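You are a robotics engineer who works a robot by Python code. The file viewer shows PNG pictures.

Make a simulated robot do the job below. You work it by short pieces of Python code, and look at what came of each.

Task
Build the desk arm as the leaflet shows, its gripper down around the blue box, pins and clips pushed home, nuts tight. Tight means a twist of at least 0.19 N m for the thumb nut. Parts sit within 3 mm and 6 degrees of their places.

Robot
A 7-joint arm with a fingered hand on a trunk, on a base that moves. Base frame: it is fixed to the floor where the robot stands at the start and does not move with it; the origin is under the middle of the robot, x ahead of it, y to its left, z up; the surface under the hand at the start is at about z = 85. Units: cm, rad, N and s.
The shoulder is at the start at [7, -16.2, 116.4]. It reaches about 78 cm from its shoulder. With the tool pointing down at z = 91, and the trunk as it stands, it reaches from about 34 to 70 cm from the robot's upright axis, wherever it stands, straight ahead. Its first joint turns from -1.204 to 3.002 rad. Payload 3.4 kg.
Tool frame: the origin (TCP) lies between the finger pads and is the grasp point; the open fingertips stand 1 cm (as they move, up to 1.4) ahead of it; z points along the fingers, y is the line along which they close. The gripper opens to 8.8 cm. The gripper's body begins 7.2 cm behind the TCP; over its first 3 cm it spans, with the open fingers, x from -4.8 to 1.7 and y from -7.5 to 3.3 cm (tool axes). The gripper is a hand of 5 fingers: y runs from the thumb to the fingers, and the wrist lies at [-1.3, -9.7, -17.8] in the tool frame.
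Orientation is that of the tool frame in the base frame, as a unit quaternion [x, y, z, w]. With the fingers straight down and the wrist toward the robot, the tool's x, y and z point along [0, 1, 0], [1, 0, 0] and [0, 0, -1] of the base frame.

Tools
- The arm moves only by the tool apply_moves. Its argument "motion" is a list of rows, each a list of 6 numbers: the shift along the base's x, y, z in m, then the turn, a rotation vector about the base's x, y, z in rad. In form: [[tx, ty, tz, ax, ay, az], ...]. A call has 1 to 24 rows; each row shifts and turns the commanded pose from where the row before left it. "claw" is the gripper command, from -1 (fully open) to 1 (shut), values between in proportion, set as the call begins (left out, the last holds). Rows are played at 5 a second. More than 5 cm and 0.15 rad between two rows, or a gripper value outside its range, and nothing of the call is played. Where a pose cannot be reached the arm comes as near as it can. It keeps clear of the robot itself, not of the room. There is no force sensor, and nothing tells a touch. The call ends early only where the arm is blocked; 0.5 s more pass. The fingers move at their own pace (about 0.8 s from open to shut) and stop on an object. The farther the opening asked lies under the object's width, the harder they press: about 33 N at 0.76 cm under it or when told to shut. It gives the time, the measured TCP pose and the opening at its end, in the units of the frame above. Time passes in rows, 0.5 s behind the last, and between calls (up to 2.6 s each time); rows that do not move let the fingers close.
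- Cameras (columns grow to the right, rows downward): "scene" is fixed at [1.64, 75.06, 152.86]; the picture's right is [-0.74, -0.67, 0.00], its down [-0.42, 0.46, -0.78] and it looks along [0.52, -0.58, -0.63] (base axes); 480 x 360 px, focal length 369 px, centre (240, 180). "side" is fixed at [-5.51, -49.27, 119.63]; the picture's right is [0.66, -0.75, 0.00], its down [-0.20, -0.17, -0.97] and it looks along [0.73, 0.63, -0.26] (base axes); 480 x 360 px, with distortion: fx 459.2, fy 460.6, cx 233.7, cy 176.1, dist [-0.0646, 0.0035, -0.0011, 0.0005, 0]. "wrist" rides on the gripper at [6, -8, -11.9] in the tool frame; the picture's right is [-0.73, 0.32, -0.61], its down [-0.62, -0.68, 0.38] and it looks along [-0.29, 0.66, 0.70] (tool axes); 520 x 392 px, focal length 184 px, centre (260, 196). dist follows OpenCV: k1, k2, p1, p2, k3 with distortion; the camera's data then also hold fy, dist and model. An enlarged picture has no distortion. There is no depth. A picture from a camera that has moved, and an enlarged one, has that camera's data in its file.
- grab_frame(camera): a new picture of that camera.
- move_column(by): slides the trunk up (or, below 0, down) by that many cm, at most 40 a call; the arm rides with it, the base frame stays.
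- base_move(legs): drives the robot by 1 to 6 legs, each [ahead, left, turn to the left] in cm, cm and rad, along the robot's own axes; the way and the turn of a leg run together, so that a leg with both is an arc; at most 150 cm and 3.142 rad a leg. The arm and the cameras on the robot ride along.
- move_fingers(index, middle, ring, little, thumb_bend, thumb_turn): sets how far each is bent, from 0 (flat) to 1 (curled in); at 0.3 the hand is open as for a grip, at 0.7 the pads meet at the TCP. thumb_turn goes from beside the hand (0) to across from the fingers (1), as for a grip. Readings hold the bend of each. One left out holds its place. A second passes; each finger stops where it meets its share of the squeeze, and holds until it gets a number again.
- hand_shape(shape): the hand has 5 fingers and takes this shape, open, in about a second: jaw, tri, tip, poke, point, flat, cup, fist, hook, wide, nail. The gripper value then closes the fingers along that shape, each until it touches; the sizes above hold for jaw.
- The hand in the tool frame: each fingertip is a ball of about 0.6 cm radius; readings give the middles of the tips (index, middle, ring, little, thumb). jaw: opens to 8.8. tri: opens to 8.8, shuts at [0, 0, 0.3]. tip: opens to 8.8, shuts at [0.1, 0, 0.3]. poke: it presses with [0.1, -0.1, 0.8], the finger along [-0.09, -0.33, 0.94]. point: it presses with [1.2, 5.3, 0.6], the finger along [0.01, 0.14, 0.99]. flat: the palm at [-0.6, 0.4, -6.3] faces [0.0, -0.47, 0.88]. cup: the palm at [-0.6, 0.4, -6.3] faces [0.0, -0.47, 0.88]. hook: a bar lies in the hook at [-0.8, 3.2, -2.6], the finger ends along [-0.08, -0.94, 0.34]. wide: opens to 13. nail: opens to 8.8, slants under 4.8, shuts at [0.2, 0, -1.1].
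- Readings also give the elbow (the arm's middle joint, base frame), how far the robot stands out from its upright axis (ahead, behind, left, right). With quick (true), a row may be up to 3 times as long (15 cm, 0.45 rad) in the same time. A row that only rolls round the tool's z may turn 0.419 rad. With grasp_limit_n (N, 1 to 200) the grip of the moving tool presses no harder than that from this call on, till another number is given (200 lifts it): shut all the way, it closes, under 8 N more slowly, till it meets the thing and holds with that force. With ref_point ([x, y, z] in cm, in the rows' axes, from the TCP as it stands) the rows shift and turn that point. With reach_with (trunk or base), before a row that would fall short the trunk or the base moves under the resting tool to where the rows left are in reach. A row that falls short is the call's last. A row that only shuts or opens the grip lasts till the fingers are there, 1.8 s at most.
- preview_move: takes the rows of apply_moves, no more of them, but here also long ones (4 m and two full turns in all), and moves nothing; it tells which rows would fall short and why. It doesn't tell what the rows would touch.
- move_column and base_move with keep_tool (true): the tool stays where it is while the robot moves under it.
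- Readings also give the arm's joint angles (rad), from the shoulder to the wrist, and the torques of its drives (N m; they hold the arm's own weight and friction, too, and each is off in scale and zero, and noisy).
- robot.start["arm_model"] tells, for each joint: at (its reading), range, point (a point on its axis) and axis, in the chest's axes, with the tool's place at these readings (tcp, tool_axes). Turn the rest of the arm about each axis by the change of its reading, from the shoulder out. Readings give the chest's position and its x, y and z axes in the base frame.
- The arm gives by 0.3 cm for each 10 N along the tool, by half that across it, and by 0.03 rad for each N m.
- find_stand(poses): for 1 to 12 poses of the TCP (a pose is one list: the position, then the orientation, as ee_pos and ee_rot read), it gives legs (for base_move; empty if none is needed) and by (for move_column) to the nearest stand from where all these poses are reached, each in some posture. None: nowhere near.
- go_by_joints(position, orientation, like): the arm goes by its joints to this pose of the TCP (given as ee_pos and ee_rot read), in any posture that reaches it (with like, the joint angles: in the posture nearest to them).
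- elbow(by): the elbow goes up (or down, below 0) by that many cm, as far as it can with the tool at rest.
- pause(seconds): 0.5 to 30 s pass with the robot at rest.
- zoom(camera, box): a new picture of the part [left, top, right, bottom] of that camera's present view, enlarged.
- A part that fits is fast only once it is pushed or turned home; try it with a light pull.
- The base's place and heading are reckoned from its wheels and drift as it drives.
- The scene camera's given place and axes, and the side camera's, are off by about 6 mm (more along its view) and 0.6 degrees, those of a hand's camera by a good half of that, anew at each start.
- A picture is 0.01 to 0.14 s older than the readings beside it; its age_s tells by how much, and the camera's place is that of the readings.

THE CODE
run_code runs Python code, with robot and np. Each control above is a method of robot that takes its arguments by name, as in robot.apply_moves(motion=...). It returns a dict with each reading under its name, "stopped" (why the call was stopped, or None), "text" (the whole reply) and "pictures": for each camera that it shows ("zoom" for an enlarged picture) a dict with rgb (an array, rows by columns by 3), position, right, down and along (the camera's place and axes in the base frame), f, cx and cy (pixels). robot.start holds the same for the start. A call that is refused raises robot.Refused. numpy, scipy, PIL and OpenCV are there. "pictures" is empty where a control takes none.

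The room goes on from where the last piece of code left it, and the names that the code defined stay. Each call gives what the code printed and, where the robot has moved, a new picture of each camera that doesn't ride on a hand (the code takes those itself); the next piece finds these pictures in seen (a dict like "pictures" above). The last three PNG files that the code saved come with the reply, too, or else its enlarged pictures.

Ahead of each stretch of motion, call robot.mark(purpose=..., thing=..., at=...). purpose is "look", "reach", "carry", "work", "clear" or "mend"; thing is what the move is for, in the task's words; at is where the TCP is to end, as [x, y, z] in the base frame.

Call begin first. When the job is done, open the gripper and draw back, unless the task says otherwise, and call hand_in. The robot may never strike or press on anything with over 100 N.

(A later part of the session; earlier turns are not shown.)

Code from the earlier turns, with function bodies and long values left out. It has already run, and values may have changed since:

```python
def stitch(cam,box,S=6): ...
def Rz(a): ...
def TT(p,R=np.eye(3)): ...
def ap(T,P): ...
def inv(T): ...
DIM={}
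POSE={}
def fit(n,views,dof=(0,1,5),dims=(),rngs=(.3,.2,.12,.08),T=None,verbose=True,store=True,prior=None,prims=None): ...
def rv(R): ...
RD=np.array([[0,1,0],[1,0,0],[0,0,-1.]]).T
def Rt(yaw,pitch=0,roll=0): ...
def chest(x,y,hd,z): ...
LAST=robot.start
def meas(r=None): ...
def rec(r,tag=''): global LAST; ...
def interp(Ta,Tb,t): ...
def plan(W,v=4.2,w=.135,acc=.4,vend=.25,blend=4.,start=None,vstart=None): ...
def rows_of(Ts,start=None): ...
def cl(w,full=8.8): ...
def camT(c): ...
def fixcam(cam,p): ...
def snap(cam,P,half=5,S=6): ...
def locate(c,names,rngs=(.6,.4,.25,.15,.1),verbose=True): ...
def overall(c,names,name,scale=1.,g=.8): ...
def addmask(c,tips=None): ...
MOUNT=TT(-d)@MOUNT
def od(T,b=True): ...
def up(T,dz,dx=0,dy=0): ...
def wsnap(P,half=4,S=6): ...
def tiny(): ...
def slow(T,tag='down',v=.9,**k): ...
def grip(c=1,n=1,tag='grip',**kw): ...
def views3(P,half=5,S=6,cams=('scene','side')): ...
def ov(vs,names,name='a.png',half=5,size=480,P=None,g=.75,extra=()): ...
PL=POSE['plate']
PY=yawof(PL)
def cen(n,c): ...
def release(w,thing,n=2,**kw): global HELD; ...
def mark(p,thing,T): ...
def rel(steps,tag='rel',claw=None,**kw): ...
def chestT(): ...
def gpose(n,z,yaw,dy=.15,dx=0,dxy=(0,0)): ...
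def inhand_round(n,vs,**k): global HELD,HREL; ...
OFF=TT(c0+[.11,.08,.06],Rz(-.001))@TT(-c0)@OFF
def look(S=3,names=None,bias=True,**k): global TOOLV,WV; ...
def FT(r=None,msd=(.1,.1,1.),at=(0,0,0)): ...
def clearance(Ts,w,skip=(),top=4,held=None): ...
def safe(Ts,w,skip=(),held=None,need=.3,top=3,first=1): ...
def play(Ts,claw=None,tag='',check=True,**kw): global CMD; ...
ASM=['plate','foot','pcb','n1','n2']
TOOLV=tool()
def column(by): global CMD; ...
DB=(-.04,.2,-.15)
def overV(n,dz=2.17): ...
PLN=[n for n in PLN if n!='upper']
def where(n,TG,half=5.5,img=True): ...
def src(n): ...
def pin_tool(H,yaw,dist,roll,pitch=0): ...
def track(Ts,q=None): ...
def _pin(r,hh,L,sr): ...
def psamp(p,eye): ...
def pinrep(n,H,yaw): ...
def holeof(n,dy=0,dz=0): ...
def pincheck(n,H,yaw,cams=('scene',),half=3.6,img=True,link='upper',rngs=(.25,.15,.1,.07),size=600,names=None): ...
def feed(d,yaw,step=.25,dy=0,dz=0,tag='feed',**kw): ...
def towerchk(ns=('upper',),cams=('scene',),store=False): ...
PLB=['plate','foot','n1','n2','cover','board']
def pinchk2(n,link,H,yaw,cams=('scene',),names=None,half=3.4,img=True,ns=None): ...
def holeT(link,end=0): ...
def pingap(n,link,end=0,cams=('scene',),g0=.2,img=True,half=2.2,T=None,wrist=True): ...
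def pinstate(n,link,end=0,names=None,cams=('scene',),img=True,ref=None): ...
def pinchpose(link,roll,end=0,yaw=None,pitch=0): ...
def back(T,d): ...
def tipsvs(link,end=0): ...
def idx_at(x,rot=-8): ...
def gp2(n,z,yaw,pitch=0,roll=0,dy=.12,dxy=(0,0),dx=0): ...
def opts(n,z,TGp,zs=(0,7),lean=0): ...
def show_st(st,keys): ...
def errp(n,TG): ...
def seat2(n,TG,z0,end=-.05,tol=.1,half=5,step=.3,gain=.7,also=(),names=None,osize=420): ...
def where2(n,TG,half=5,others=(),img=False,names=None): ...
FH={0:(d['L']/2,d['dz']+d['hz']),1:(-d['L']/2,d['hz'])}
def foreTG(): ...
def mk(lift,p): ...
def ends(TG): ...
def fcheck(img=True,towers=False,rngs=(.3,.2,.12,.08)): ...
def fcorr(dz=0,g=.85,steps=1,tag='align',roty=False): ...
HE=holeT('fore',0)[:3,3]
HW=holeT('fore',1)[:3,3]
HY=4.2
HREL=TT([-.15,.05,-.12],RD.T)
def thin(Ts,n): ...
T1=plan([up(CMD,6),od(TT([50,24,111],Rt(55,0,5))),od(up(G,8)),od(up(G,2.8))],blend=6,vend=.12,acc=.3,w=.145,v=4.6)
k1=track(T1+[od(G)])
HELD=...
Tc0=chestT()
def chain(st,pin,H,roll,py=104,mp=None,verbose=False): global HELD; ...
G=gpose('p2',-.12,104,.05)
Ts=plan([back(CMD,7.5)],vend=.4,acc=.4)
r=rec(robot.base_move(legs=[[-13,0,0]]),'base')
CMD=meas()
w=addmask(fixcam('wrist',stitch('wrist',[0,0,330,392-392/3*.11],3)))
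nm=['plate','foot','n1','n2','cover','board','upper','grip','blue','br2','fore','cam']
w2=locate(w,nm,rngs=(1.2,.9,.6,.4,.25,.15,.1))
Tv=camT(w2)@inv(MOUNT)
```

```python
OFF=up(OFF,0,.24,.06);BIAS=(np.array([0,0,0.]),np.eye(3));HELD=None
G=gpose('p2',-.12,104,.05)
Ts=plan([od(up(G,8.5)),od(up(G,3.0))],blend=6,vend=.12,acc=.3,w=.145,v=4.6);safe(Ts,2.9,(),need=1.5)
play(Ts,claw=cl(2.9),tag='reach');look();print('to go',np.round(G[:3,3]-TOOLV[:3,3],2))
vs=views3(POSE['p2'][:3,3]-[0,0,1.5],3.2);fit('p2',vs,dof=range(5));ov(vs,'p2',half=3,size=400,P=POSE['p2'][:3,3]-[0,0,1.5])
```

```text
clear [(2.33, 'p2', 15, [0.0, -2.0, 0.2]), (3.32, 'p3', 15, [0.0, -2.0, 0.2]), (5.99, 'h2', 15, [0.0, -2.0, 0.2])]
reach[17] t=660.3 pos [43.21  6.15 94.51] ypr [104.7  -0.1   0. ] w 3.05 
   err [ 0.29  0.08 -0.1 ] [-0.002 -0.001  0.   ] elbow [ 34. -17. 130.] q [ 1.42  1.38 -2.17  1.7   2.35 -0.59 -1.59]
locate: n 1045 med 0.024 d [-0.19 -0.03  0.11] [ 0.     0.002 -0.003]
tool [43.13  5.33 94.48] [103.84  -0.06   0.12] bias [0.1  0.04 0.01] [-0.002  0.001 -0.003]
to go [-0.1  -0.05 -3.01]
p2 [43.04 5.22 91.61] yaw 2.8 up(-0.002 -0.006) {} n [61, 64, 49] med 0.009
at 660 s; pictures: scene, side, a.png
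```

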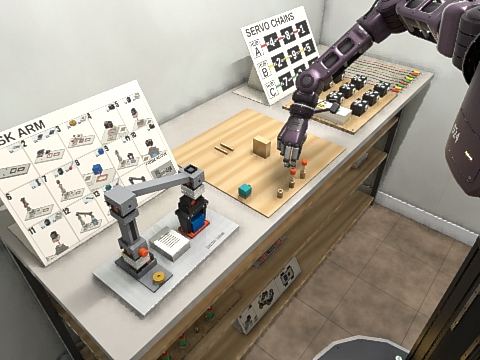

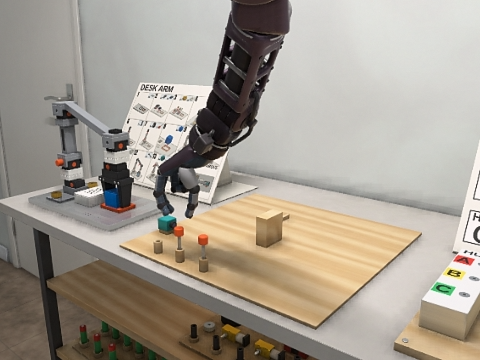

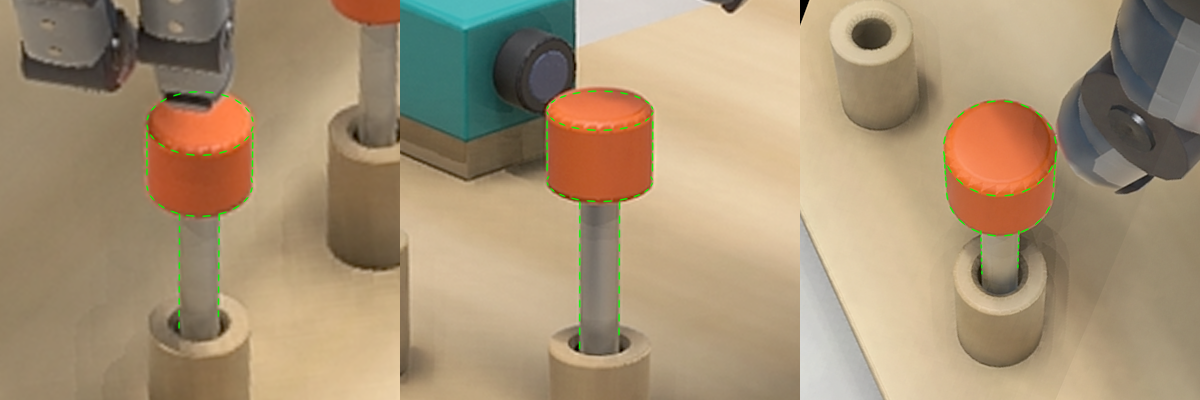

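```python
G=gpose('p2',-.13,104,.03,dx=-.03)
if 'p2' in PLN: PLN.remove('p2')
slow(G,v=.7);grip(1,grasp_limit_n=8);look(names=[q for q in POSE if q!='p2'])
vs=views3(POSE['p2'][:3,3]-[0,0,1.5],3.2);inhand_round('p2',vs);ov(vs,'p2',half=3,size=400,P=POSE['p2'][:3,3]-[0,0,1.5])
ROLL=-100;Ht=pin_tool(HE,HY,4.8+3.0,ROLL);mid=interp(TOOLV,Ht,.4);mid[:3,3]=[41,29,103]
Ts=plan([up(CMD,6.6),od(mid),od(Ht)],blend=6,vend=.12,acc=.2,v=3.9,w=.12);print(len(Ts));safe(Ts,1.4,('h2',),'p2',need=1.5,first=3)
print(robot.preview_move(motion=rows_of(thin(Ts,22)+[od(pin_tool(HE,HY,q,ROLL)) for q in(4,0)]))['text'].split('\n')[0])
```

```text
down[6] t=662.0 pos [43.06  6.2  91.64] ypr [104.7  -0.1   0. ] w 3.05 
   err [0.21 0.2  0.04] [-0.004  0.001 -0.003] elbow [ 35. -16. 129.] q [ 1.29  1.31 -2.13  1.63  2.46 -0.53 -1.72]
grip[1] t=663.3 pos [43.06  6.18 91.66] ypr [104.7  -0.1   0. ] w 1.17 
   tips [[0.73, 0.81, 0.27], [-0.73, 0.81, 0.3], [-0.03, -1.48, 0.22]]
locate: n 1020 med 0.028 d [-0.15  0.03  0.  ] [ 0.     0.002 -0.003]
tool [43.02  5.42 91.53] [103.84  -0.08   0.12] bias [0.07 0.2  0.06] [-0.004  0.003 -0.006]
p2 [43.11 5.15 91.62] yaw 2.9 up(0.010 -0.015) {} n [59, 58, 23] med 0.012
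   in hand [-0.02 -0.29 -0.09] tilt [-0.018 -0.004]
21
   clear [(3.07, 'fore', 15, [-0.2, -0.2, 5.9]), (3.5, 'V1', 15, [-0.2, -0.1, 5.9]), (3.53, 'upper', 14, [0.2, -0.0, 5.9])]
every row is in reach
at 663 s; pictures: scene, side, a.png
```

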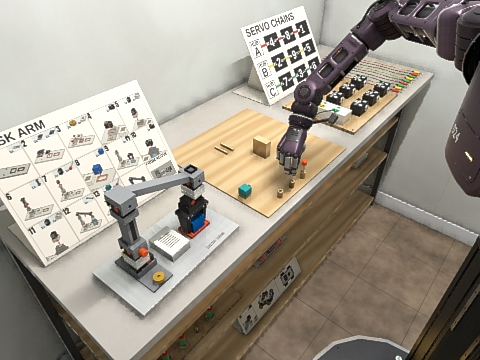

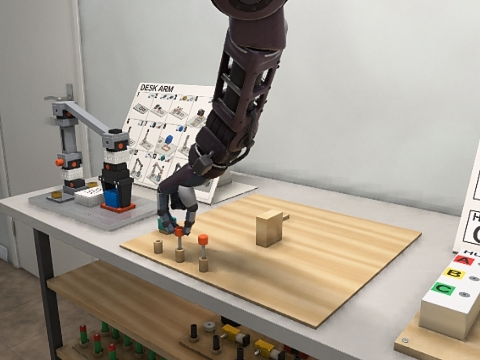

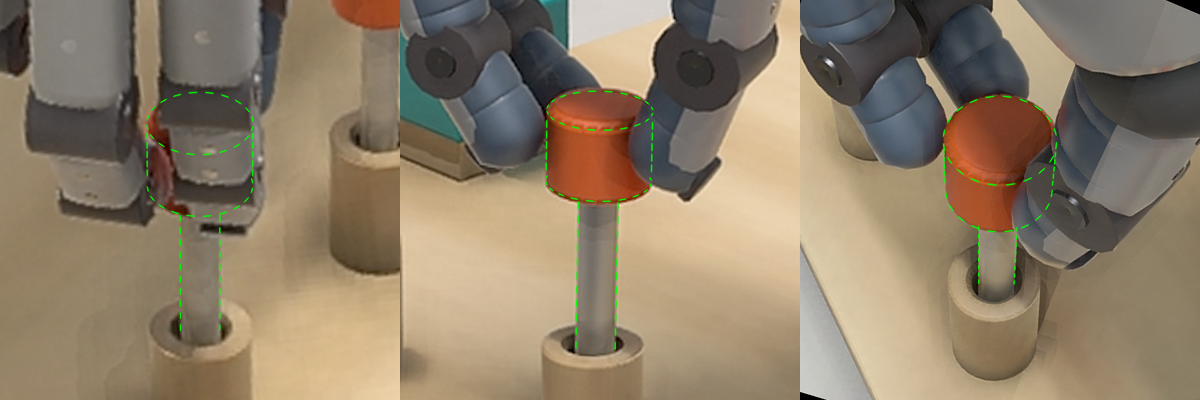

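```python
mark('carry','elbow pin',pin_tool(HE,HY,0,ROLL))
play(Ts,tag='carry')
PN=PLB+['upper','grip','blue','br1','br2','fore']
look(names=PN)
Pm=ap(POSE['p2'],[0,0,-4]);vs=views3(Pm,5.5);ov(vs,['p2','fore'],half=5.5,size=520,P=Pm)
```

```text
carry[21] t=668.5 pos [ 38.43  52.13 107.18] ypr [ 94.3  -9.8 -90.4] w 0.82 
   err [ 0.18  0.12 -0.1 ] [-0.001  0.002  0.002] elbow [ 31.  18. 114.] q [ 0.91  0.08 -1.57  1.5  -0.58 -1.32 -0.07]
locate: n 410 med 0.032 d [-0.17  0.05  0.19] [ 0.002 -0.     0.004]
tool [ 38.92  51.45 107.24] [ 93.79  -9.74 -90.46] bias [0.01 0.17 0.09] [0.001 0.002 0.005]
at 669 s; pictures: scene, side, a.png
```

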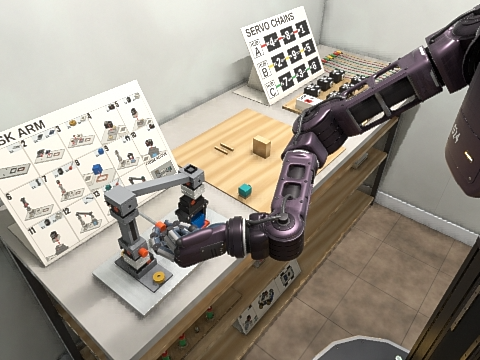

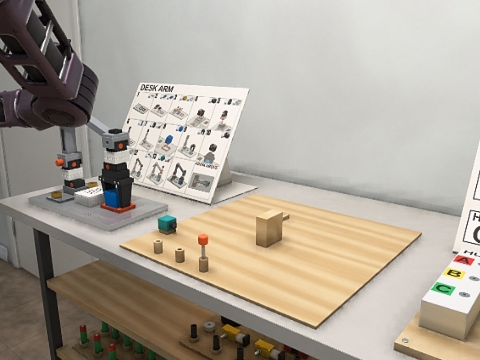

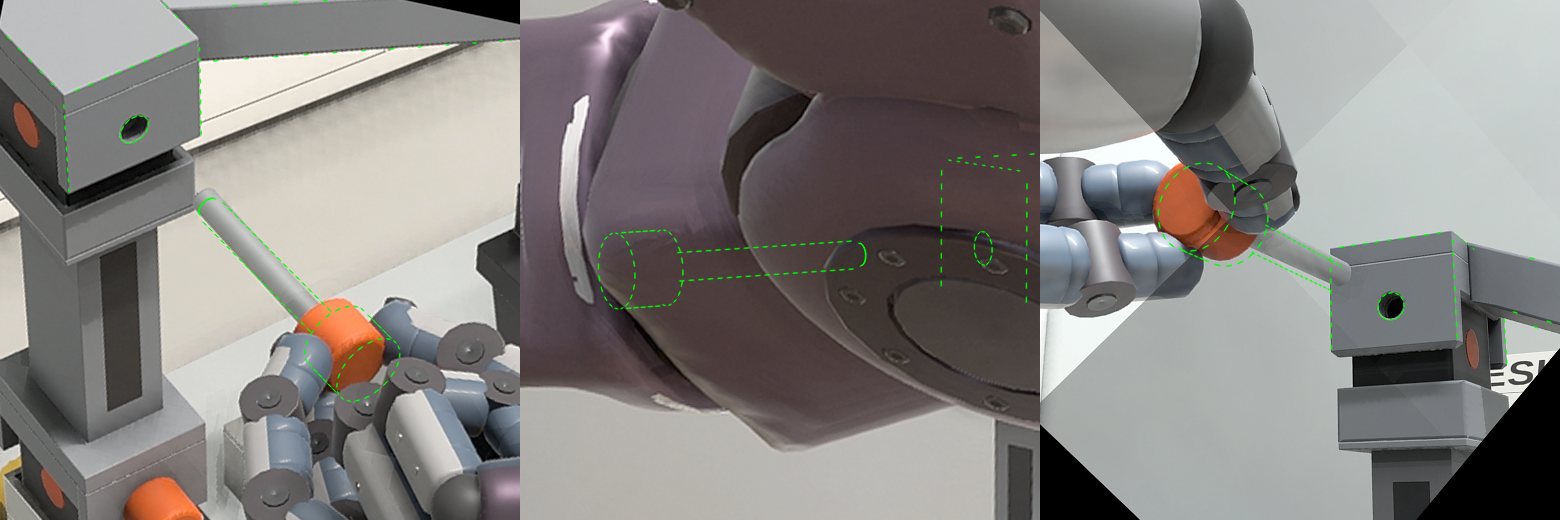

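```python
HREL[:3,3]=[-.2,.0,-.1];POSE['p2']=TOOLV@HREL
vs,t,a=pincheck('p2',HE,HY,link='fore',names=PN,rngs=(.4,.3,.2,.12,.08))
T=fit('fore',views3(HE+[1,-1,0],5,cams=('scene',)),dof=(0,1,2),store=False)
```

```text
locate: n 361 med 0.039 d [-0.21  0.01  0.14] [ 0.    -0.003  0.005]
tool [ 38.88  51.41 107.19] [ 93.86  -9.83 -90.63] bias [-0.03  0.13  0.04] [-0.001 -0.001  0.007]
p2 [39.09 51.36 107.41] yaw -86.6 up(-0.998 -0.060) {} n [83, 35] med 0.007
   in hand [-0.21 -0.1   0.21] tilt [ 0.009 -0.002]
   tip-hole [-2.823  0.069  0.197] head underside [-7.602  0.135  0.147] axis yaw,pitch deg [-0.79  0.6 ]
   F [-0.   5.8 -3. ] M [ 0.19  0.33 -1.05] [[0.67, 0.64, 0.22], [-0.73, 0.91, 0.23], [0.02, -1.25, 0.25]]
fore [50.87 43.03 100.42] yaw 4.2 up(0.001 0.002) {} n [106, 57] med 0.010
at 669 s; pictures: a.png
```

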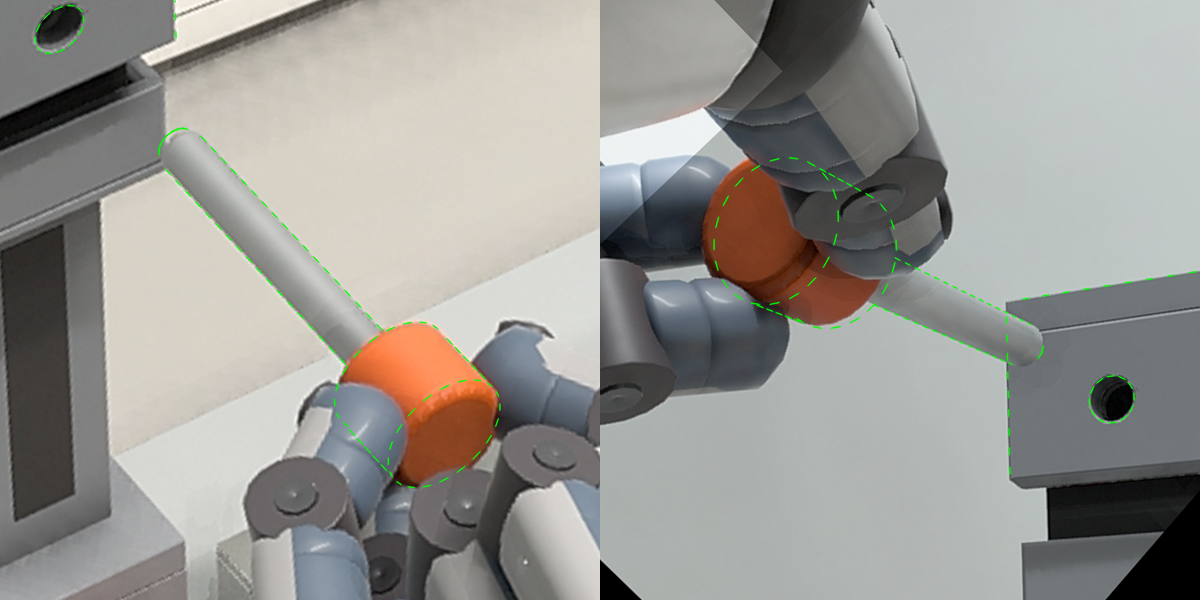

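```python
def pinalign(t,a,dx,g=.9,yaw=HY,ga=.6):
    "move so that the tip comes to (dx,0,0) from the hole; turn the axis part of the way, about the tip"
    Rl=Rz(np.radians(yaw-PY));w=ga*np.array([0,a[2],-a[1]])*(np.hypot(a[1],a[2])>.015);tip=PL[:3,:3].T@(ap(POSE[HELD],[0,0,-5.98])-TOOLV[:3,3])
    d=Rl@np.array([dx-t[0],-g*t[1],-g*t[2]])-np.cross(w,tip);k=max(1,int(np.ceil(abs(d[0])/.55)));ws=np.r_[np.ones(k-1),.5] if k>1 else np.ones(1);ws/=ws.sum()
    return rel([tuple(d*q)+tuple(np.degrees(w*q)) for q in ws],tag='align')
pinalign(t,a,-.7)
vs,t,a=pincheck('p2',HE,HY,link='fore',names=PN)
```

```text
align[4] t=669.6 pos [ 40.52  52.08 107.11] ypr [ 94.8  -9.8 -90.4] w 0.82 
   err [ 0.15 -0.   -0.03] [ 0.001 -0.003  0.004] elbow [ 31.  17. 114.] q [ 0.88  0.11 -1.5   1.47 -0.61 -1.22 -0.09]
locate: n 518 med 0.014 d [-0.04  0.11  0.08] [ 0.003  0.002 -0.001]
tool [ 41.14  51.43 107.05] [ 94.14  -9.59 -90.29] bias [0.11 0.11 0.05] [ 0.004 -0.001  0.003]
p2 [41.11 51.33 107.26] yaw -86.4 up(-0.998 -0.062) {} n [78, 34] med 0.006
   in hand [-0.19 -0.13 -0.03] tilt [ 0.01  -0.006]
   tip-hole [-0.805 -0.095 -0.013] head underside [-5.585 -0.041 -0.015] axis yaw,pitch deg [-0.65  0.03]
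   F [-0.5  5.  -3.3] M [ 0.26  0.27 -1.05] [[0.67, 0.64, 0.22], [-0.73, 0.91, 0.23], [0.02, -1.25, 0.25]]
at 670 s; pictures: scene, side, a.png
```

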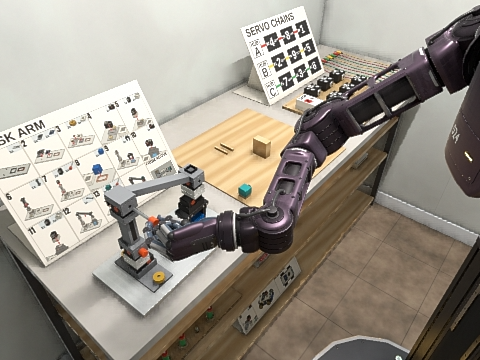

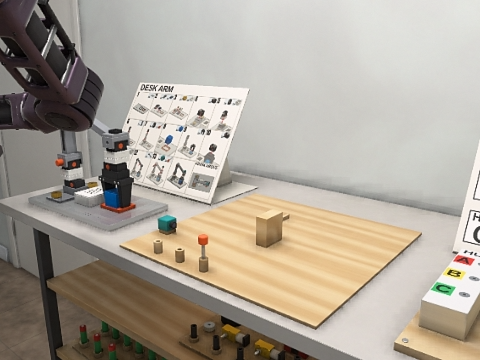

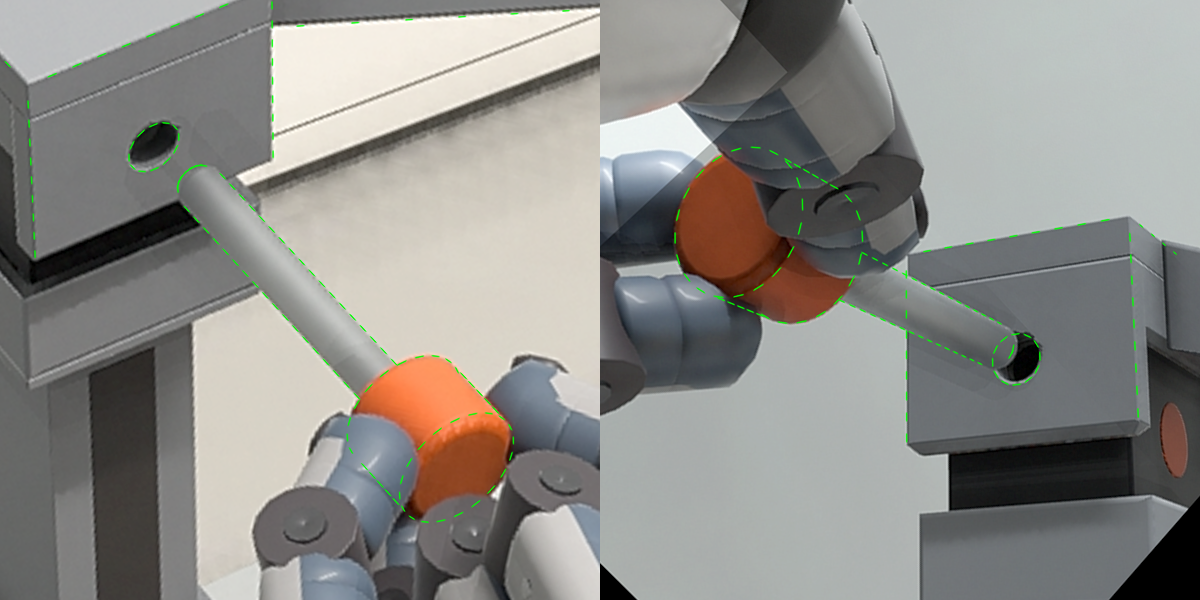

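```python
mark('work','elbow pin',pin_tool(HE,HY,0,ROLL))
pinalign(t,a,-.28,g=.85)
vs,t,a=pincheck('p2',HE,HY,link='fore',names=PN,img=False)
if np.hypot(t[1],t[2])<.07:
    feed(-t[0]+.35,HY,.2,dy=-.5*t[1],dz=-.5*t[2])
    vs,t,a=pincheck('p2',HE,HY,link='fore',names=PN,img=False)
towerchk(('fore','upper'))
ov(vs,['p2','fore'],half=3.4,size=560,P=ap(POSE['p2'],[0,0,-3.4]))
```

```text
align[1] t=670.1 pos [ 40.94  52.23 106.98] ypr [ 94.7  -9.8 -90.6] w 0.82 
   err [ 0.05  0.03 -0.17] [ 0.001 -0.006  0.001] elbow [ 31.  16. 114.] q [ 0.89  0.11 -1.5   1.45 -0.61 -1.21 -0.09]
locate: n 498 med 0.016 d [0.04 0.11 0.17] [0.003 0.004 0.002]
tool [ 41.64  51.57 107.02] [ 94.13  -9.58 -90.33] bias [0.09 0.14 0.  ] [ 0.004 -0.001  0.003]
p2 [41.63 51.48 107.24] yaw -86.5 up(-0.998 -0.062) {} n [80, 36] med 0.006
   in hand [-0.2  -0.13 -0.01] tilt [ 0.01 -0.01]
   tip-hole [-0.279  0.012 -0.052] head underside [-5.059  0.067 -0.042] axis yaw,pitch deg [-0.67 -0.12]
   F [-0.6  5.5 -3.1] M [ 0.19  0.3  -1.11] [[0.67, 0.64, 0.22], [-0.73, 0.91, 0.23], [0.02, -1.25, 0.25]]
feed[4] t=671.2 pos [ 41.66  52.4  107.05] ypr [ 94.8  -9.8 -90.6] w 0.80 
   err [ 0.14  0.15 -0.13] [ 0.001 -0.006  0.004] elbow [ 32.  16. 114.] q [ 0.89  0.12 -1.49  1.45 -0.6  -1.19 -0.08]
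locate: n 480 med 0.015 d [ 0.01 -0.09  0.19] [0.002 0.005 0.   ]
tool [ 42.33  51.54 107.11] [ 94.19  -9.61 -90.3 ] bias [0.15 0.06 0.06] [ 0.004 -0.001  0.004]
p2 [42.33 51.46 107.35] yaw -86.7 up(-0.998 -0.066) {} n [68, 30] med 0.005
   in hand [-0.23 -0.12 -0.01] tilt [ 0.006 -0.013]
   tip-hole [ 0.419 -0.03   0.036] head underside [-4.361  0.006  0.069] axis yaw,pitch deg [-0.43 -0.39]
   F [-0.6  4.5 -2.6] M [ 0.16  0.33 -0.95] [[0.76, 0.54, 0.19], [-0.73, 0.91, 0.23], [0.02, -1.25, 0.25]]
   fore moved [ 0.035 -0.018 -0.022] deg [-0.01 -0.05 -0.07]
   upper moved [-0.005  0.002  0.007] deg [0.01 0.07 0.14]
at 671 s; pictures: scene, side, t.png, a.png
```

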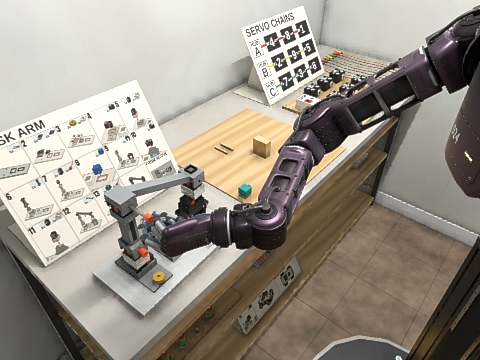

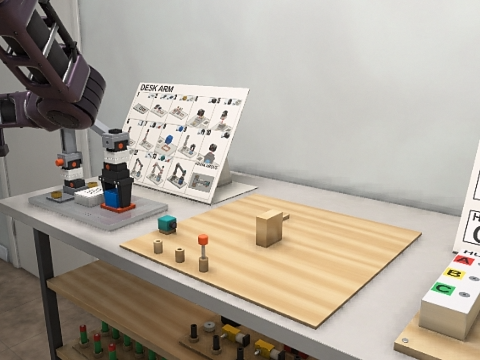

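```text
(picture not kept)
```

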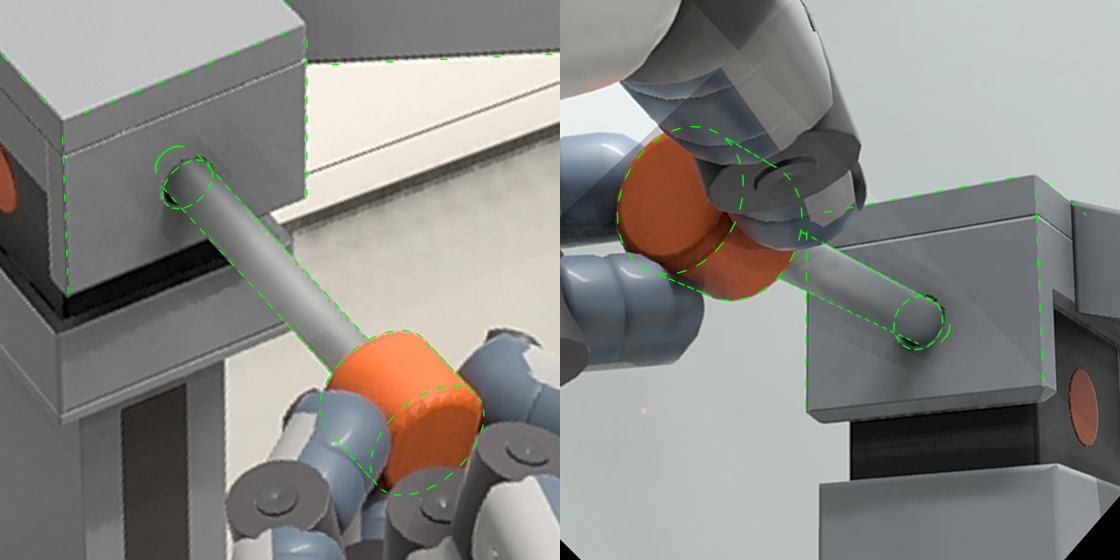

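```python
F0=POSE['fore'].copy()
def fstate(n,end,img=True,half=3.4):
    "the forearm may yield: fit it from the scene camera and the hand camera, with the hand placed by the fixed parts"
    look(names=PLB+['grip','blue','br1','br2','upper'],bias=False)
    T=fit('fore',[snap('scene',cen('fore',WV),12),wsnap(holeT('fore',end)[:3,3],5)],dof=range(6),verbose=False,rngs=(.4,.25,.15,.08))
    h=holeT('fore',end)[:3,3];h0=ap(F0,[-DIM['fore']['bx']/2,FH[end][0],FH[end][1]]);print('   hole moved',np.round(PL[:3,:3].T@(h-h0),3),'deg',np.round(np.degrees(rv((inv(F0)@T)[:3,:3])),2))
    Pm=ap(POSE[n],[0,0,-2.2]);vs=views3(Pm,4.2,cams=('scene',));inhand_round(n,vs,rngs=(.25,.15,.1,.07));t,a=pinrep(n,h,HY);print('  ',FT(),[LAST['fingertips'][i] for i in(0,1,4)])
    ov(vs,[n,'fore'],half=half,size=520,P=Pm) if img else tiny();return t,a
feed(.9,HY,.225,dz=-.03)
t,a=fstate('p2',0)
```

```text
feed[4] t=672.5 pos [ 42.7   52.46 106.99] ypr [ 94.7  -9.8 -90.6] w 0.80 
   err [ 0.28  0.13 -0.16] [ 0.001 -0.006  0.001] elbow [ 31.  16. 114.] q [ 0.9   0.12 -1.48  1.42 -0.6  -1.16 -0.08]
locate: n 398 med 0.014 d [-0.11  0.01  0.19] [0.002 0.005 0.002]
tool [ 43.26  51.68 107.05] [ 94.13  -9.61 -90.32] 
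   hole moved [0.011 0.001 0.008] deg [ 0.03 -0.02 -0.02]
p2 [43.24 51.58 107.29] yaw -86.5 up(-0.998 -0.062) {} n [60, 23] med 0.008
   in hand [-0.23 -0.14 -0.03] tilt [ 0.008 -0.014]
   tip-hole [ 1.321 -0.004 -0.032] head underside [-3.458  0.047  0.001] axis yaw,pitch deg [-0.62 -0.4 ]
   F [-0.3  1.9 -2.5] M [ 0.22  0.34 -0.51] [[0.76, 0.54, 0.19], [-0.73, 0.91, 0.23], [0.02, -1.25, 0.25]]
at 672 s; pictures: scene, side, a.png
```

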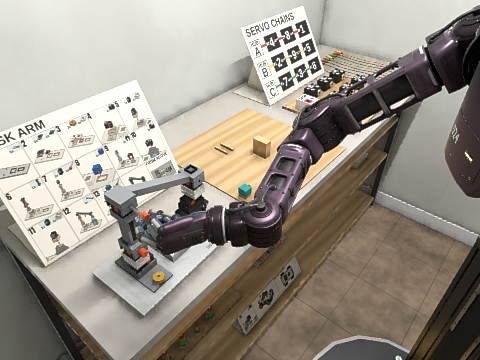

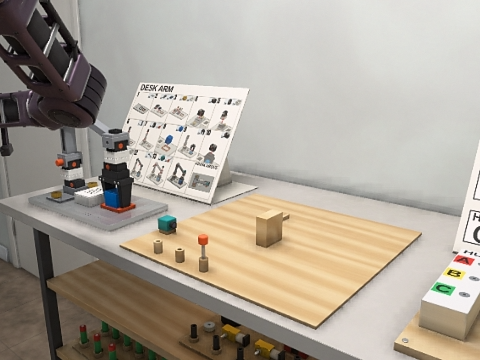

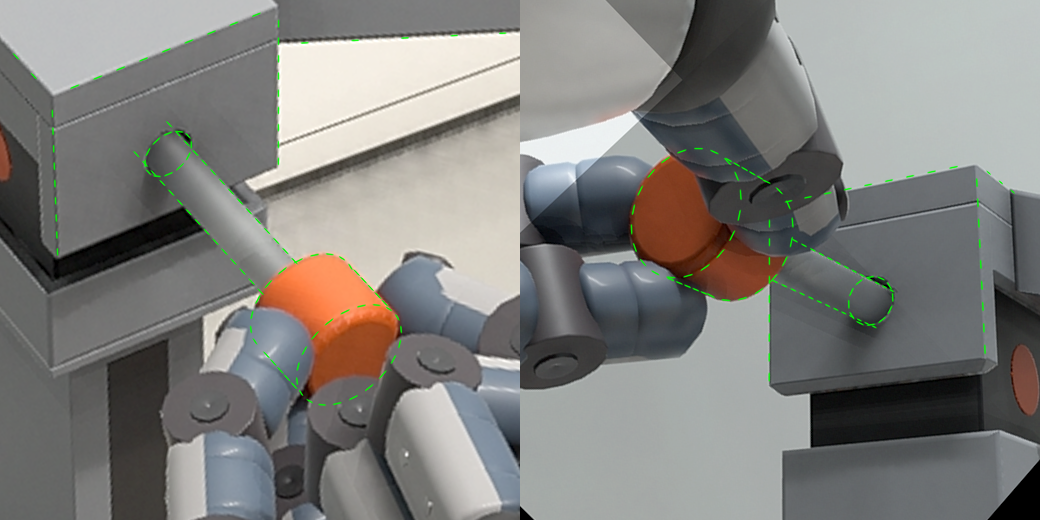

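```python
feed(1.4,HY,.28,dy=-.02)
t,a=fstate('p2',0,img=False)
mv0=(holeT('fore',0)[:3,3]-HE)@PL[:3,0]
if mv0<.15:
    feed(1.3,HY,.26)
    t,a=fstate('p2',0)
```

```text
feed[5] t=673.8 pos [ 43.89  52.47 107.01] ypr [ 94.8  -9.8 -90.6] w 0.80 
   err [ 0.07  0.04 -0.14] [ 0.001 -0.006  0.004] elbow [ 32.  16. 114.] q [ 0.91  0.13 -1.48  1.39 -0.59 -1.12 -0.06]
locate: n 353 med 0.015 d [0.07 0.1  0.17] [0.003 0.004 0.   ]
tool [ 44.62  51.77 107.04] [ 94.2   -9.61 -90.36] 
   hole moved [0.008 0.014 0.024] deg [ 0.06  0.02 -0.02]
p2 [44.63 51.69 107.31] yaw -86.3 up(-0.998 -0.065) {} n [48, 10] med 0.012
   in hand [-0.25 -0.12  0.  ] tilt [ 0.008 -0.013]
   tip-hole [ 2.717  0.005 -0.016] head underside [-2.063  0.046  0.007] axis yaw,pitch deg [-0.49 -0.28]
   F [ 0.4  5.7 -3.3] M [ 0.25  0.29 -0.99] [[0.76, 0.54, 0.19], [-0.73, 0.91, 0.23], [0.02, -1.25, 0.25]]
feed[5] t=675.1 pos [ 45.31  52.64 107.06] ypr [ 94.7  -9.8 -90.6] w 0.80 
   err [ 0.19  0.1  -0.09] [ 0.001 -0.006  0.001] elbow [ 32.  16. 115.] q [ 0.92  0.13 -1.47  1.35 -0.59 -1.08 -0.05]
locate: n 339 med 0.014 d [-0.04  0.01  0.1 ] [0.002 0.004 0.002]
tool [ 45.94  51.84 107.02] [ 94.12  -9.63 -90.35] 
   hole moved [0.009 0.015 0.034] deg [ 0.07  0.05 -0.02]
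p2 [45.95 51.71 107.28] yaw -86.5 up(-0.998 -0.062) {} n [34, 5] med 0.005
   in hand [-0.23 -0.17  0.  ] tilt [ 0.005 -0.033]
   tip-hole [ 4.034 -0.082 -0.188] head underside [-0.744 -0.03  -0.064] axis yaw,pitch deg [-0.62 -1.49]
   F [-0.2  5.1 -2.9] M [ 0.21  0.29 -0.97] [[0.76, 0.54, 0.19], [-0.68, 0.93, 0.28], [0.02, -1.25, 0.25]]
at 675 s; pictures: scene, side, t.png, a.png
```

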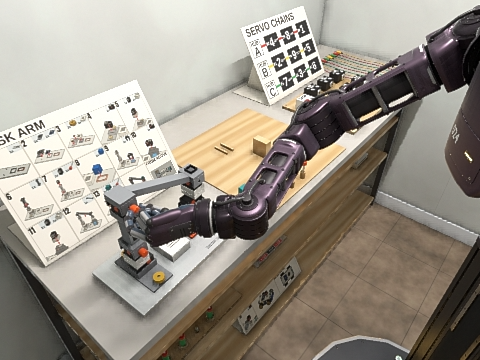

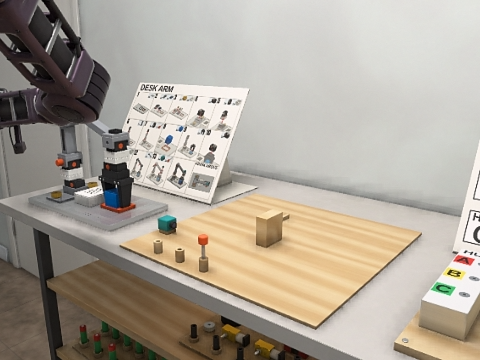

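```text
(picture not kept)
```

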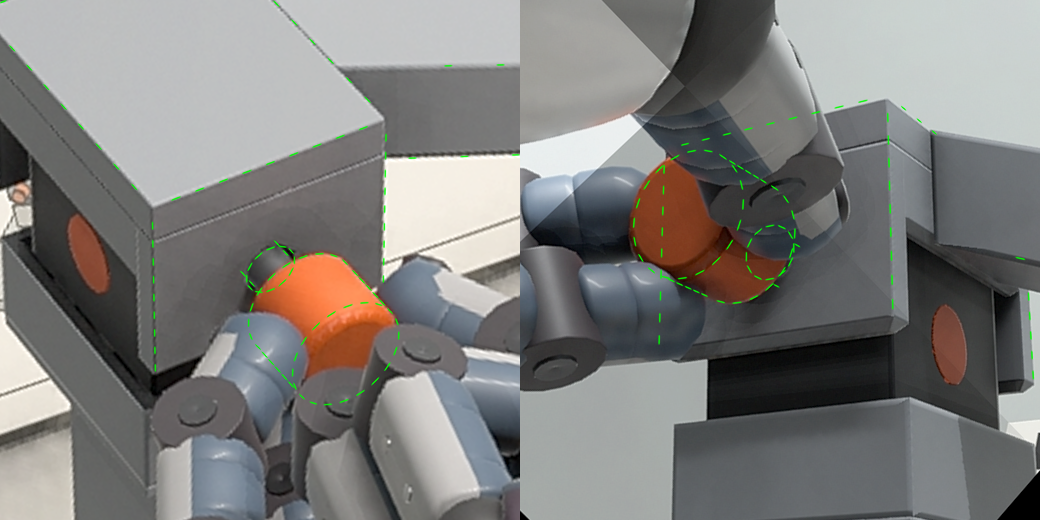

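```python
def fgap(n,end,img=True,cams=('scene',),extra=[]):
    look(names=PLB+['grip','blue','br1','br2','upper'],bias=False)
    T=fit('fore',[snap(c,cen('fore',WV),12) for c in cams]+[wsnap(holeT('fore',end)[:3,3],5)],dof=range(6),verbose=False,rngs=(.45,.3,.15,.08))
    h=holeT('fore',end)[:3,3];h0=ap(F0,[-DIM['fore']['bx']/2,FH[end][0],FH[end][1]]);m=PL[:3,:3].T@(h-h0);print('   hole moved',np.round(m,3),'deg',np.round(np.degrees(rv((inv(F0)@T)[:3,:3])),2))
    g=pingap(n,'fore',end,cams,img=img);print('  ',FT(),[LAST['fingertips'][i] for i in(0,1,4)]);return g,m
feed(.5,HY,.17);g,m=fgap('p2',0,img=False)
if m[0]<.15:
    feed(g+.1,HY,.15);g,m=fgap('p2',0)
```

```text
feed[3] t=676.1 pos [ 45.81  52.64 107.12] ypr [ 94.7  -9.8 -90.6] w 0.80 
   err [ 0.19  0.06 -0.03] [ 0.001 -0.006  0.001] elbow [ 32.  17. 115.] q [ 0.93  0.13 -1.46  1.34 -0.59 -1.06 -0.04]
locate: n 315 med 0.013 d [0.   0.1  0.04] [0.002 0.004 0.001]
tool [ 46.48  51.92 107.03] [ 94.07  -9.61 -90.37] 
   hole moved [0.043 0.029 0.012] deg [-0.01 -0.05 -0.17]
   view gap 0.24 (score 17)   view gap 0.28 (score 15)  => gap 0.22
   F [ 0.7  3.6 -2.2] M [ 0.19  0.37 -0.65] [[0.76, 0.54, 0.19], [-0.68, 0.93, 0.28], [0.02, -1.25, 0.25]]
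feed[3] t=677.0 pos [ 46.2   52.76 107.1 ] ypr [ 94.8  -9.8 -90.6] w 0.92 
   err [ 0.26  0.15 -0.05] [ 0.001 -0.006  0.004] elbow [ 32.  17. 115.] q [ 0.93  0.13 -1.46  1.33 -0.59 -1.06 -0.04]
locate: n 307 med 0.014 d [-0.13 -0.    0.11] [ 0.002  0.003 -0.001]
tool [ 46.73  51.93 107.07] [ 94.14  -9.66 -90.4 ] 
   hole moved [0.075 0.042 0.042] deg [ 0.03 -0.   -0.29]
   view gap 0.04 (score 12)   view gap 0.06 (score 14)  => gap 0.04
   F [-0.2  5.2 -3.1] M [ 0.22  0.29 -0.99] [[0.7, 0.54, 0.3], [-0.68, 0.93, 0.28], [0.1, -1.29, 0.24]]
at 677 s; pictures: scene, side, t.png, a.png
```

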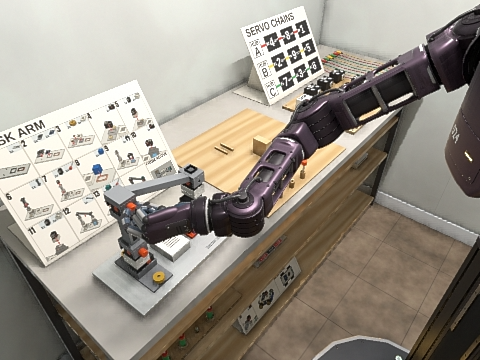

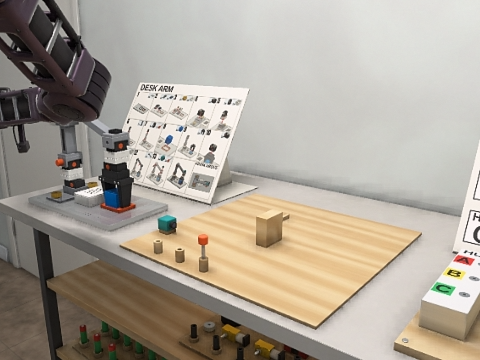

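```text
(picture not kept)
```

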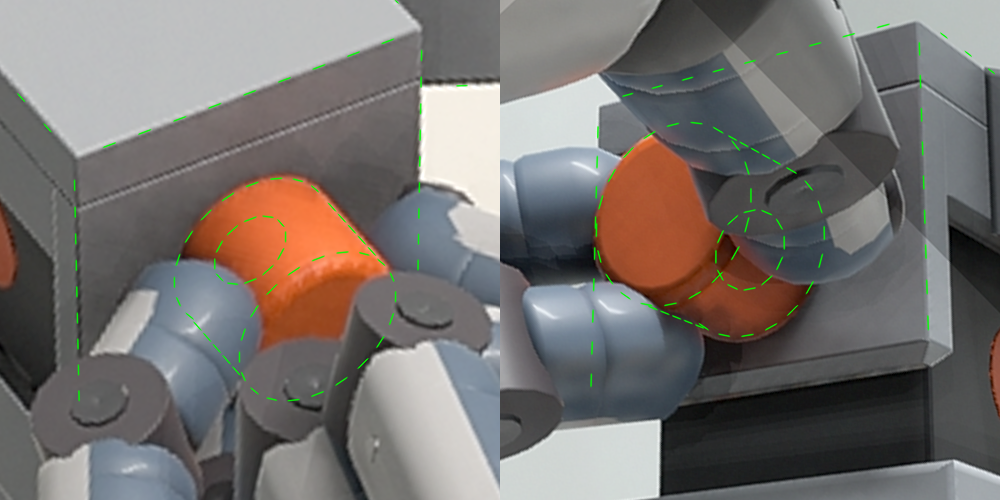

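```python
release(2.9,'elbow pin',n=1);ASM.append('p2')
g,m=fgap('p2',0)
BIAS=(np.array([.08,.12,.04]),np.eye(3))
G=gpose('p3',-.13,104,.03,dx=-.03);mid=interp(TOOLV,G,.6);mid[:3,3]=[40.5,24,102.5]
Ts=plan([back(CMD,6),od(mid),od(up(G,7)),od(up(G,3))],blend=6,vend=.12,acc=.3,v=4.4,w=.135);print(len(Ts));safe(Ts,2.9,(),need=.5,first=1)
print(robot.preview_move(motion=rows_of(thin(Ts,23)+[od(G)]))['text'].split('\n')[0])
```

```text
open[1] t=678.5 pos [ 46.21  52.74 107.1 ] ypr [ 94.8  -9.8 -90.6] w 2.91 
   tips [[0.73, 2.06, 0.31], [-0.71, 2.03, 0.31], [0.04, -2.07, 0.22]]
locate: n 312 med 0.014 d [-0.12  0.01  0.11] [ 0.002  0.003 -0.003]
tool [ 46.75  51.93 107.07] [ 94.03  -9.65 -90.4 ] 
   hole moved [0.061 0.035 0.052] deg [ 0.07 -0.1  -0.32]
   view gap 0.06 (score 22)   view gap 0.00 (score 16)  => gap 0.06
   F [ 0.8  4.8 -3. ] M [ 0.24  0.32 -0.82] [[0.73, 2.06, 0.31], [-0.71, 2.03, 0.31], [0.04, -2.07, 0.22]]
18
   clear [(2.29, 'p3', 16, [-0.7, 2.0, 0.3]), (3.33, 'p2', 0, [-0.7, 2.0, 0.3]), (4.33, 'fore', 0, [0.7, 2.0, 0.3])]
every row is in reach
at 678 s; pictures: scene, side, a.png
```

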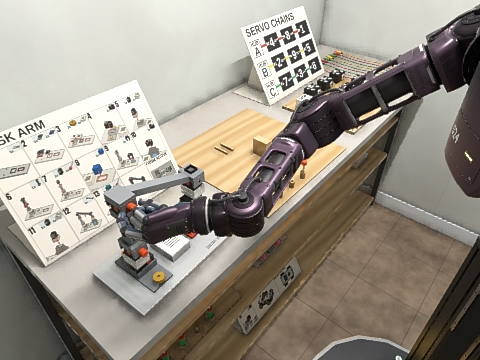

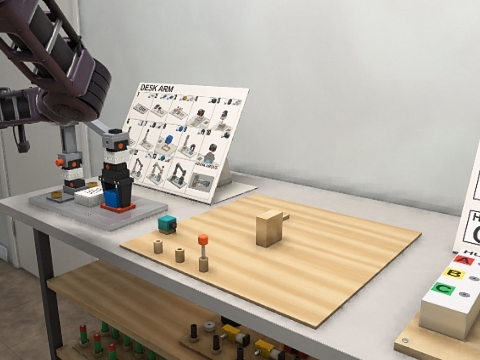

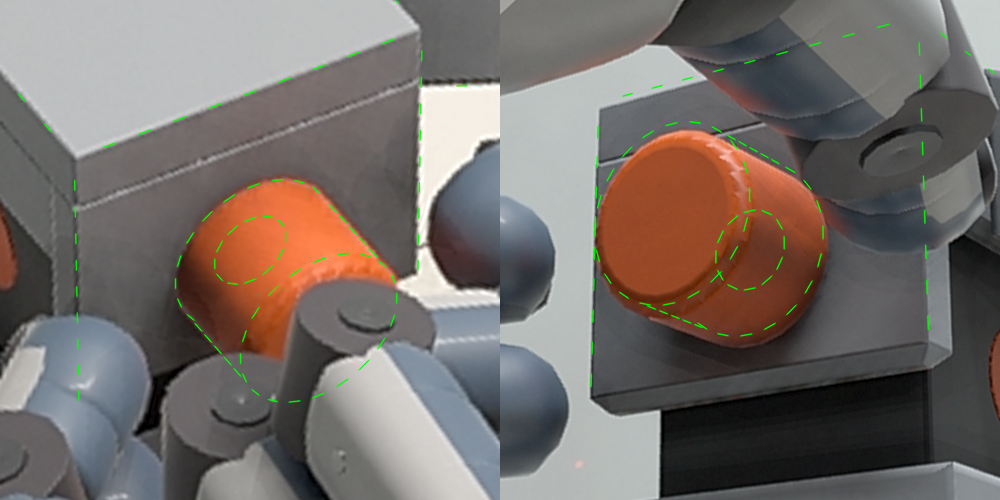

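```python
mark('reach','wrist pin',G)
play(Ts,tag='reach');look();print('to go',np.round(G[:3,3]-TOOLV[:3,3],2))
vs=views3(POSE['p3'][:3,3]-[0,0,1.5],3.2);fit('p3',vs,dof=range(5));ov(vs,'p3',half=3,size=360,P=POSE['p3'][:3,3]-[0,0,1.5])
pv=[snap(c,cen('fore',WV),12) for c in('scene','side')];fit('fore',pv,dof=range(6));HW=holeT('fore',1)[:3,3];print(np.round(HW,2))
```

```text
reach[18] t=683.0 pos [43.1   0.36 94.62] ypr [104.7   0.1  -0.1] w 2.91 
   err [0.04 0.03 0.06] [ 0.002 -0.001  0.001] elbow [ 30. -20. 129.] q [ 0.47  1.49 -1.17  1.63  2.31 -0.75 -1.7 ]
locate: n 1176 med 0.031 d [-0.01  0.   -0.02] [ 0.001  0.003 -0.004]
tool [43.13 -0.42 94.46] [103.81   0.19   0.01] bias [0.03 0.03 0.04] [ 0.003  0.001 -0.003]
to go [ 0.04  0.09 -3.  ]
p3 [43.14 -0.39 91.59] yaw -0.2 up(-0.005 -0.008) {} n [59, 62, 43] med 0.008
fore [50.91 43.04 100.41] yaw 3.8 up(-0.000 0.001) {} n [221, 206] med 0.016
[ 49.18  33.89 101.66]
at 683 s; pictures: scene, side, a.png
```

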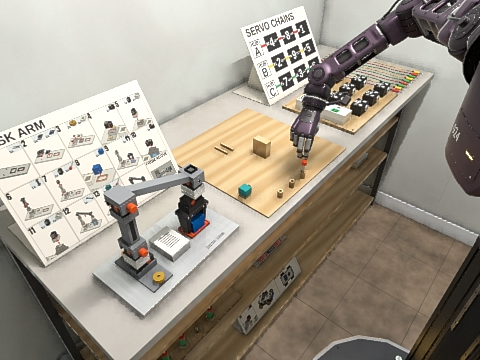

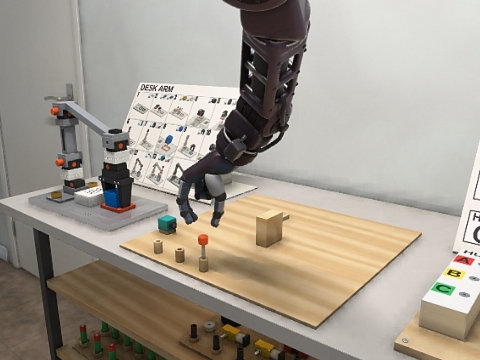

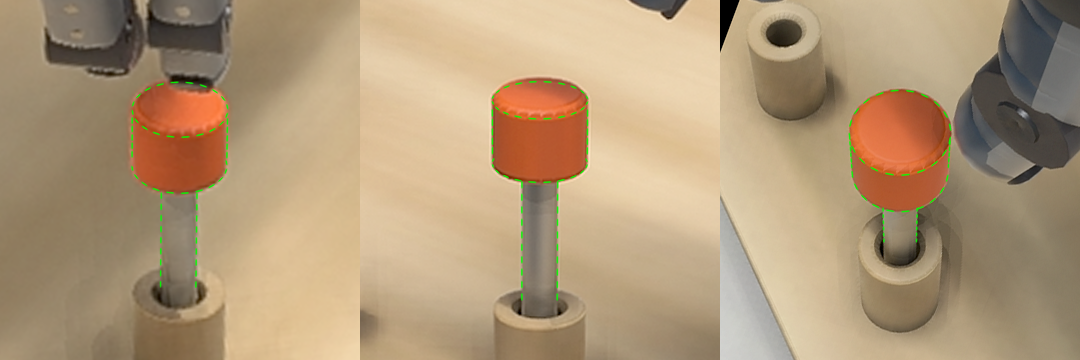

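```python
G=gpose('p3',-.13,104,.0,dx=-.03);BIAS=(BIAS[0]+[0,.1,0],BIAS[1])
slow(G,v=.7);grip(1,grasp_limit_n=8);look(names=[q for q in POSE if q!='p3'])
vs=views3(POSE['p3'][:3,3]-[0,0,1.5],3.2);inhand_round('p3',vs);ov(vs,'p3',half=3,size=360,P=POSE['p3'][:3,3]-[0,0,1.5])
HY=4.3
for ROLL in (-90,-100,-110):
    Ht=pin_tool(HW,HY,4.8+3.0,ROLL);mid=interp(TOOLV,Ht,.35);mid[:3,3]=[42,17,99.5]
    Ts=plan([up(CMD,6.6),od(mid),od(Ht)],blend=6,vend=.12,acc=.2,v=3.7,w=.115);k=track(Ts+[od(pin_tool(HW,HY,0,ROLL))])
    print(ROLL,len(Ts),robot.preview_move(motion=rows_of(thin(Ts,22)+[od(pin_tool(HW,HY,q,ROLL)) for q in(4,0)]))['text'].split('\n')[0],np.round(k[-2:],2),k[:,3].max().round(2),[(a[0],a[1]) for a in clearance([OFF@T for T in Ts[3:]],1.4,('h3',),2,'p3')])
```

```text
down[6] t=684.7 pos [43.32  0.37 91.54] ypr [104.7   0.1  -0.1] w 2.91 
   err [ 0.22  0.09 -0.02] [ 0.005 -0.    -0.002] elbow [ 31. -19. 127.] q [ 0.44  1.42 -1.17  1.54  2.33 -0.74 -1.76]
grip[1] t=686.0 pos [43.35  0.38 91.55] ypr [104.7   0.1  -0.1] w 1.03 
   tips [[0.82, 1.12, 0.42], [-0.76, 1.07, 0.24], [0.0, -1.25, 0.21]]
locate: n 1138 med 0.037 d [-0.06  0.01 -0.07] [ 0.002  0.001 -0.002]
tool [43.33 -0.4  91.35] [103.91   0.24  -0.09] bias [ 0.19  0.11 -0.08] [ 0.007  0.001 -0.004]
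p3 [43.15 -0.44 91.65] yaw -0.2 up(0.000 -0.004) {} n [57, 60, 25] med 0.017
   in hand [ 0.18  0.   -0.3 ] tilt [ 0.    -0.001]
-90 21 every row is in reach [[ 0.23  0.53 -1.07  1.92 -1.13 -0.94  0.01  0.  ]
 [ 0.36  0.56 -1.01  1.74 -1.06 -0.78  0.12  0.  ]] 2.29 [(3.2, 'fore'), (3.69, 'V2')]
-100 21 every row is in reach [[ 0.34  0.56 -1.18  1.97 -0.93 -1.05 -0.2   0.  ]
 [ 0.46  0.6  -1.12  1.79 -0.84 -0.87 -0.11  0.  ]] 2.3 [(3.2, 'fore'), (3.69, 'V2')]
-110 21 every row is in reach [[ 0.44  0.57 -1.28  2.01 -0.76 -1.17 -0.38  0.  ]
 [ 0.56  0.62 -1.22  1.83 -0.65 -0.98 -0.32  0.  ]] 2.3 [(3.2, 'fore'), (3.69, 'V2')]
at 686 s; pictures: scene, side, a.png
```

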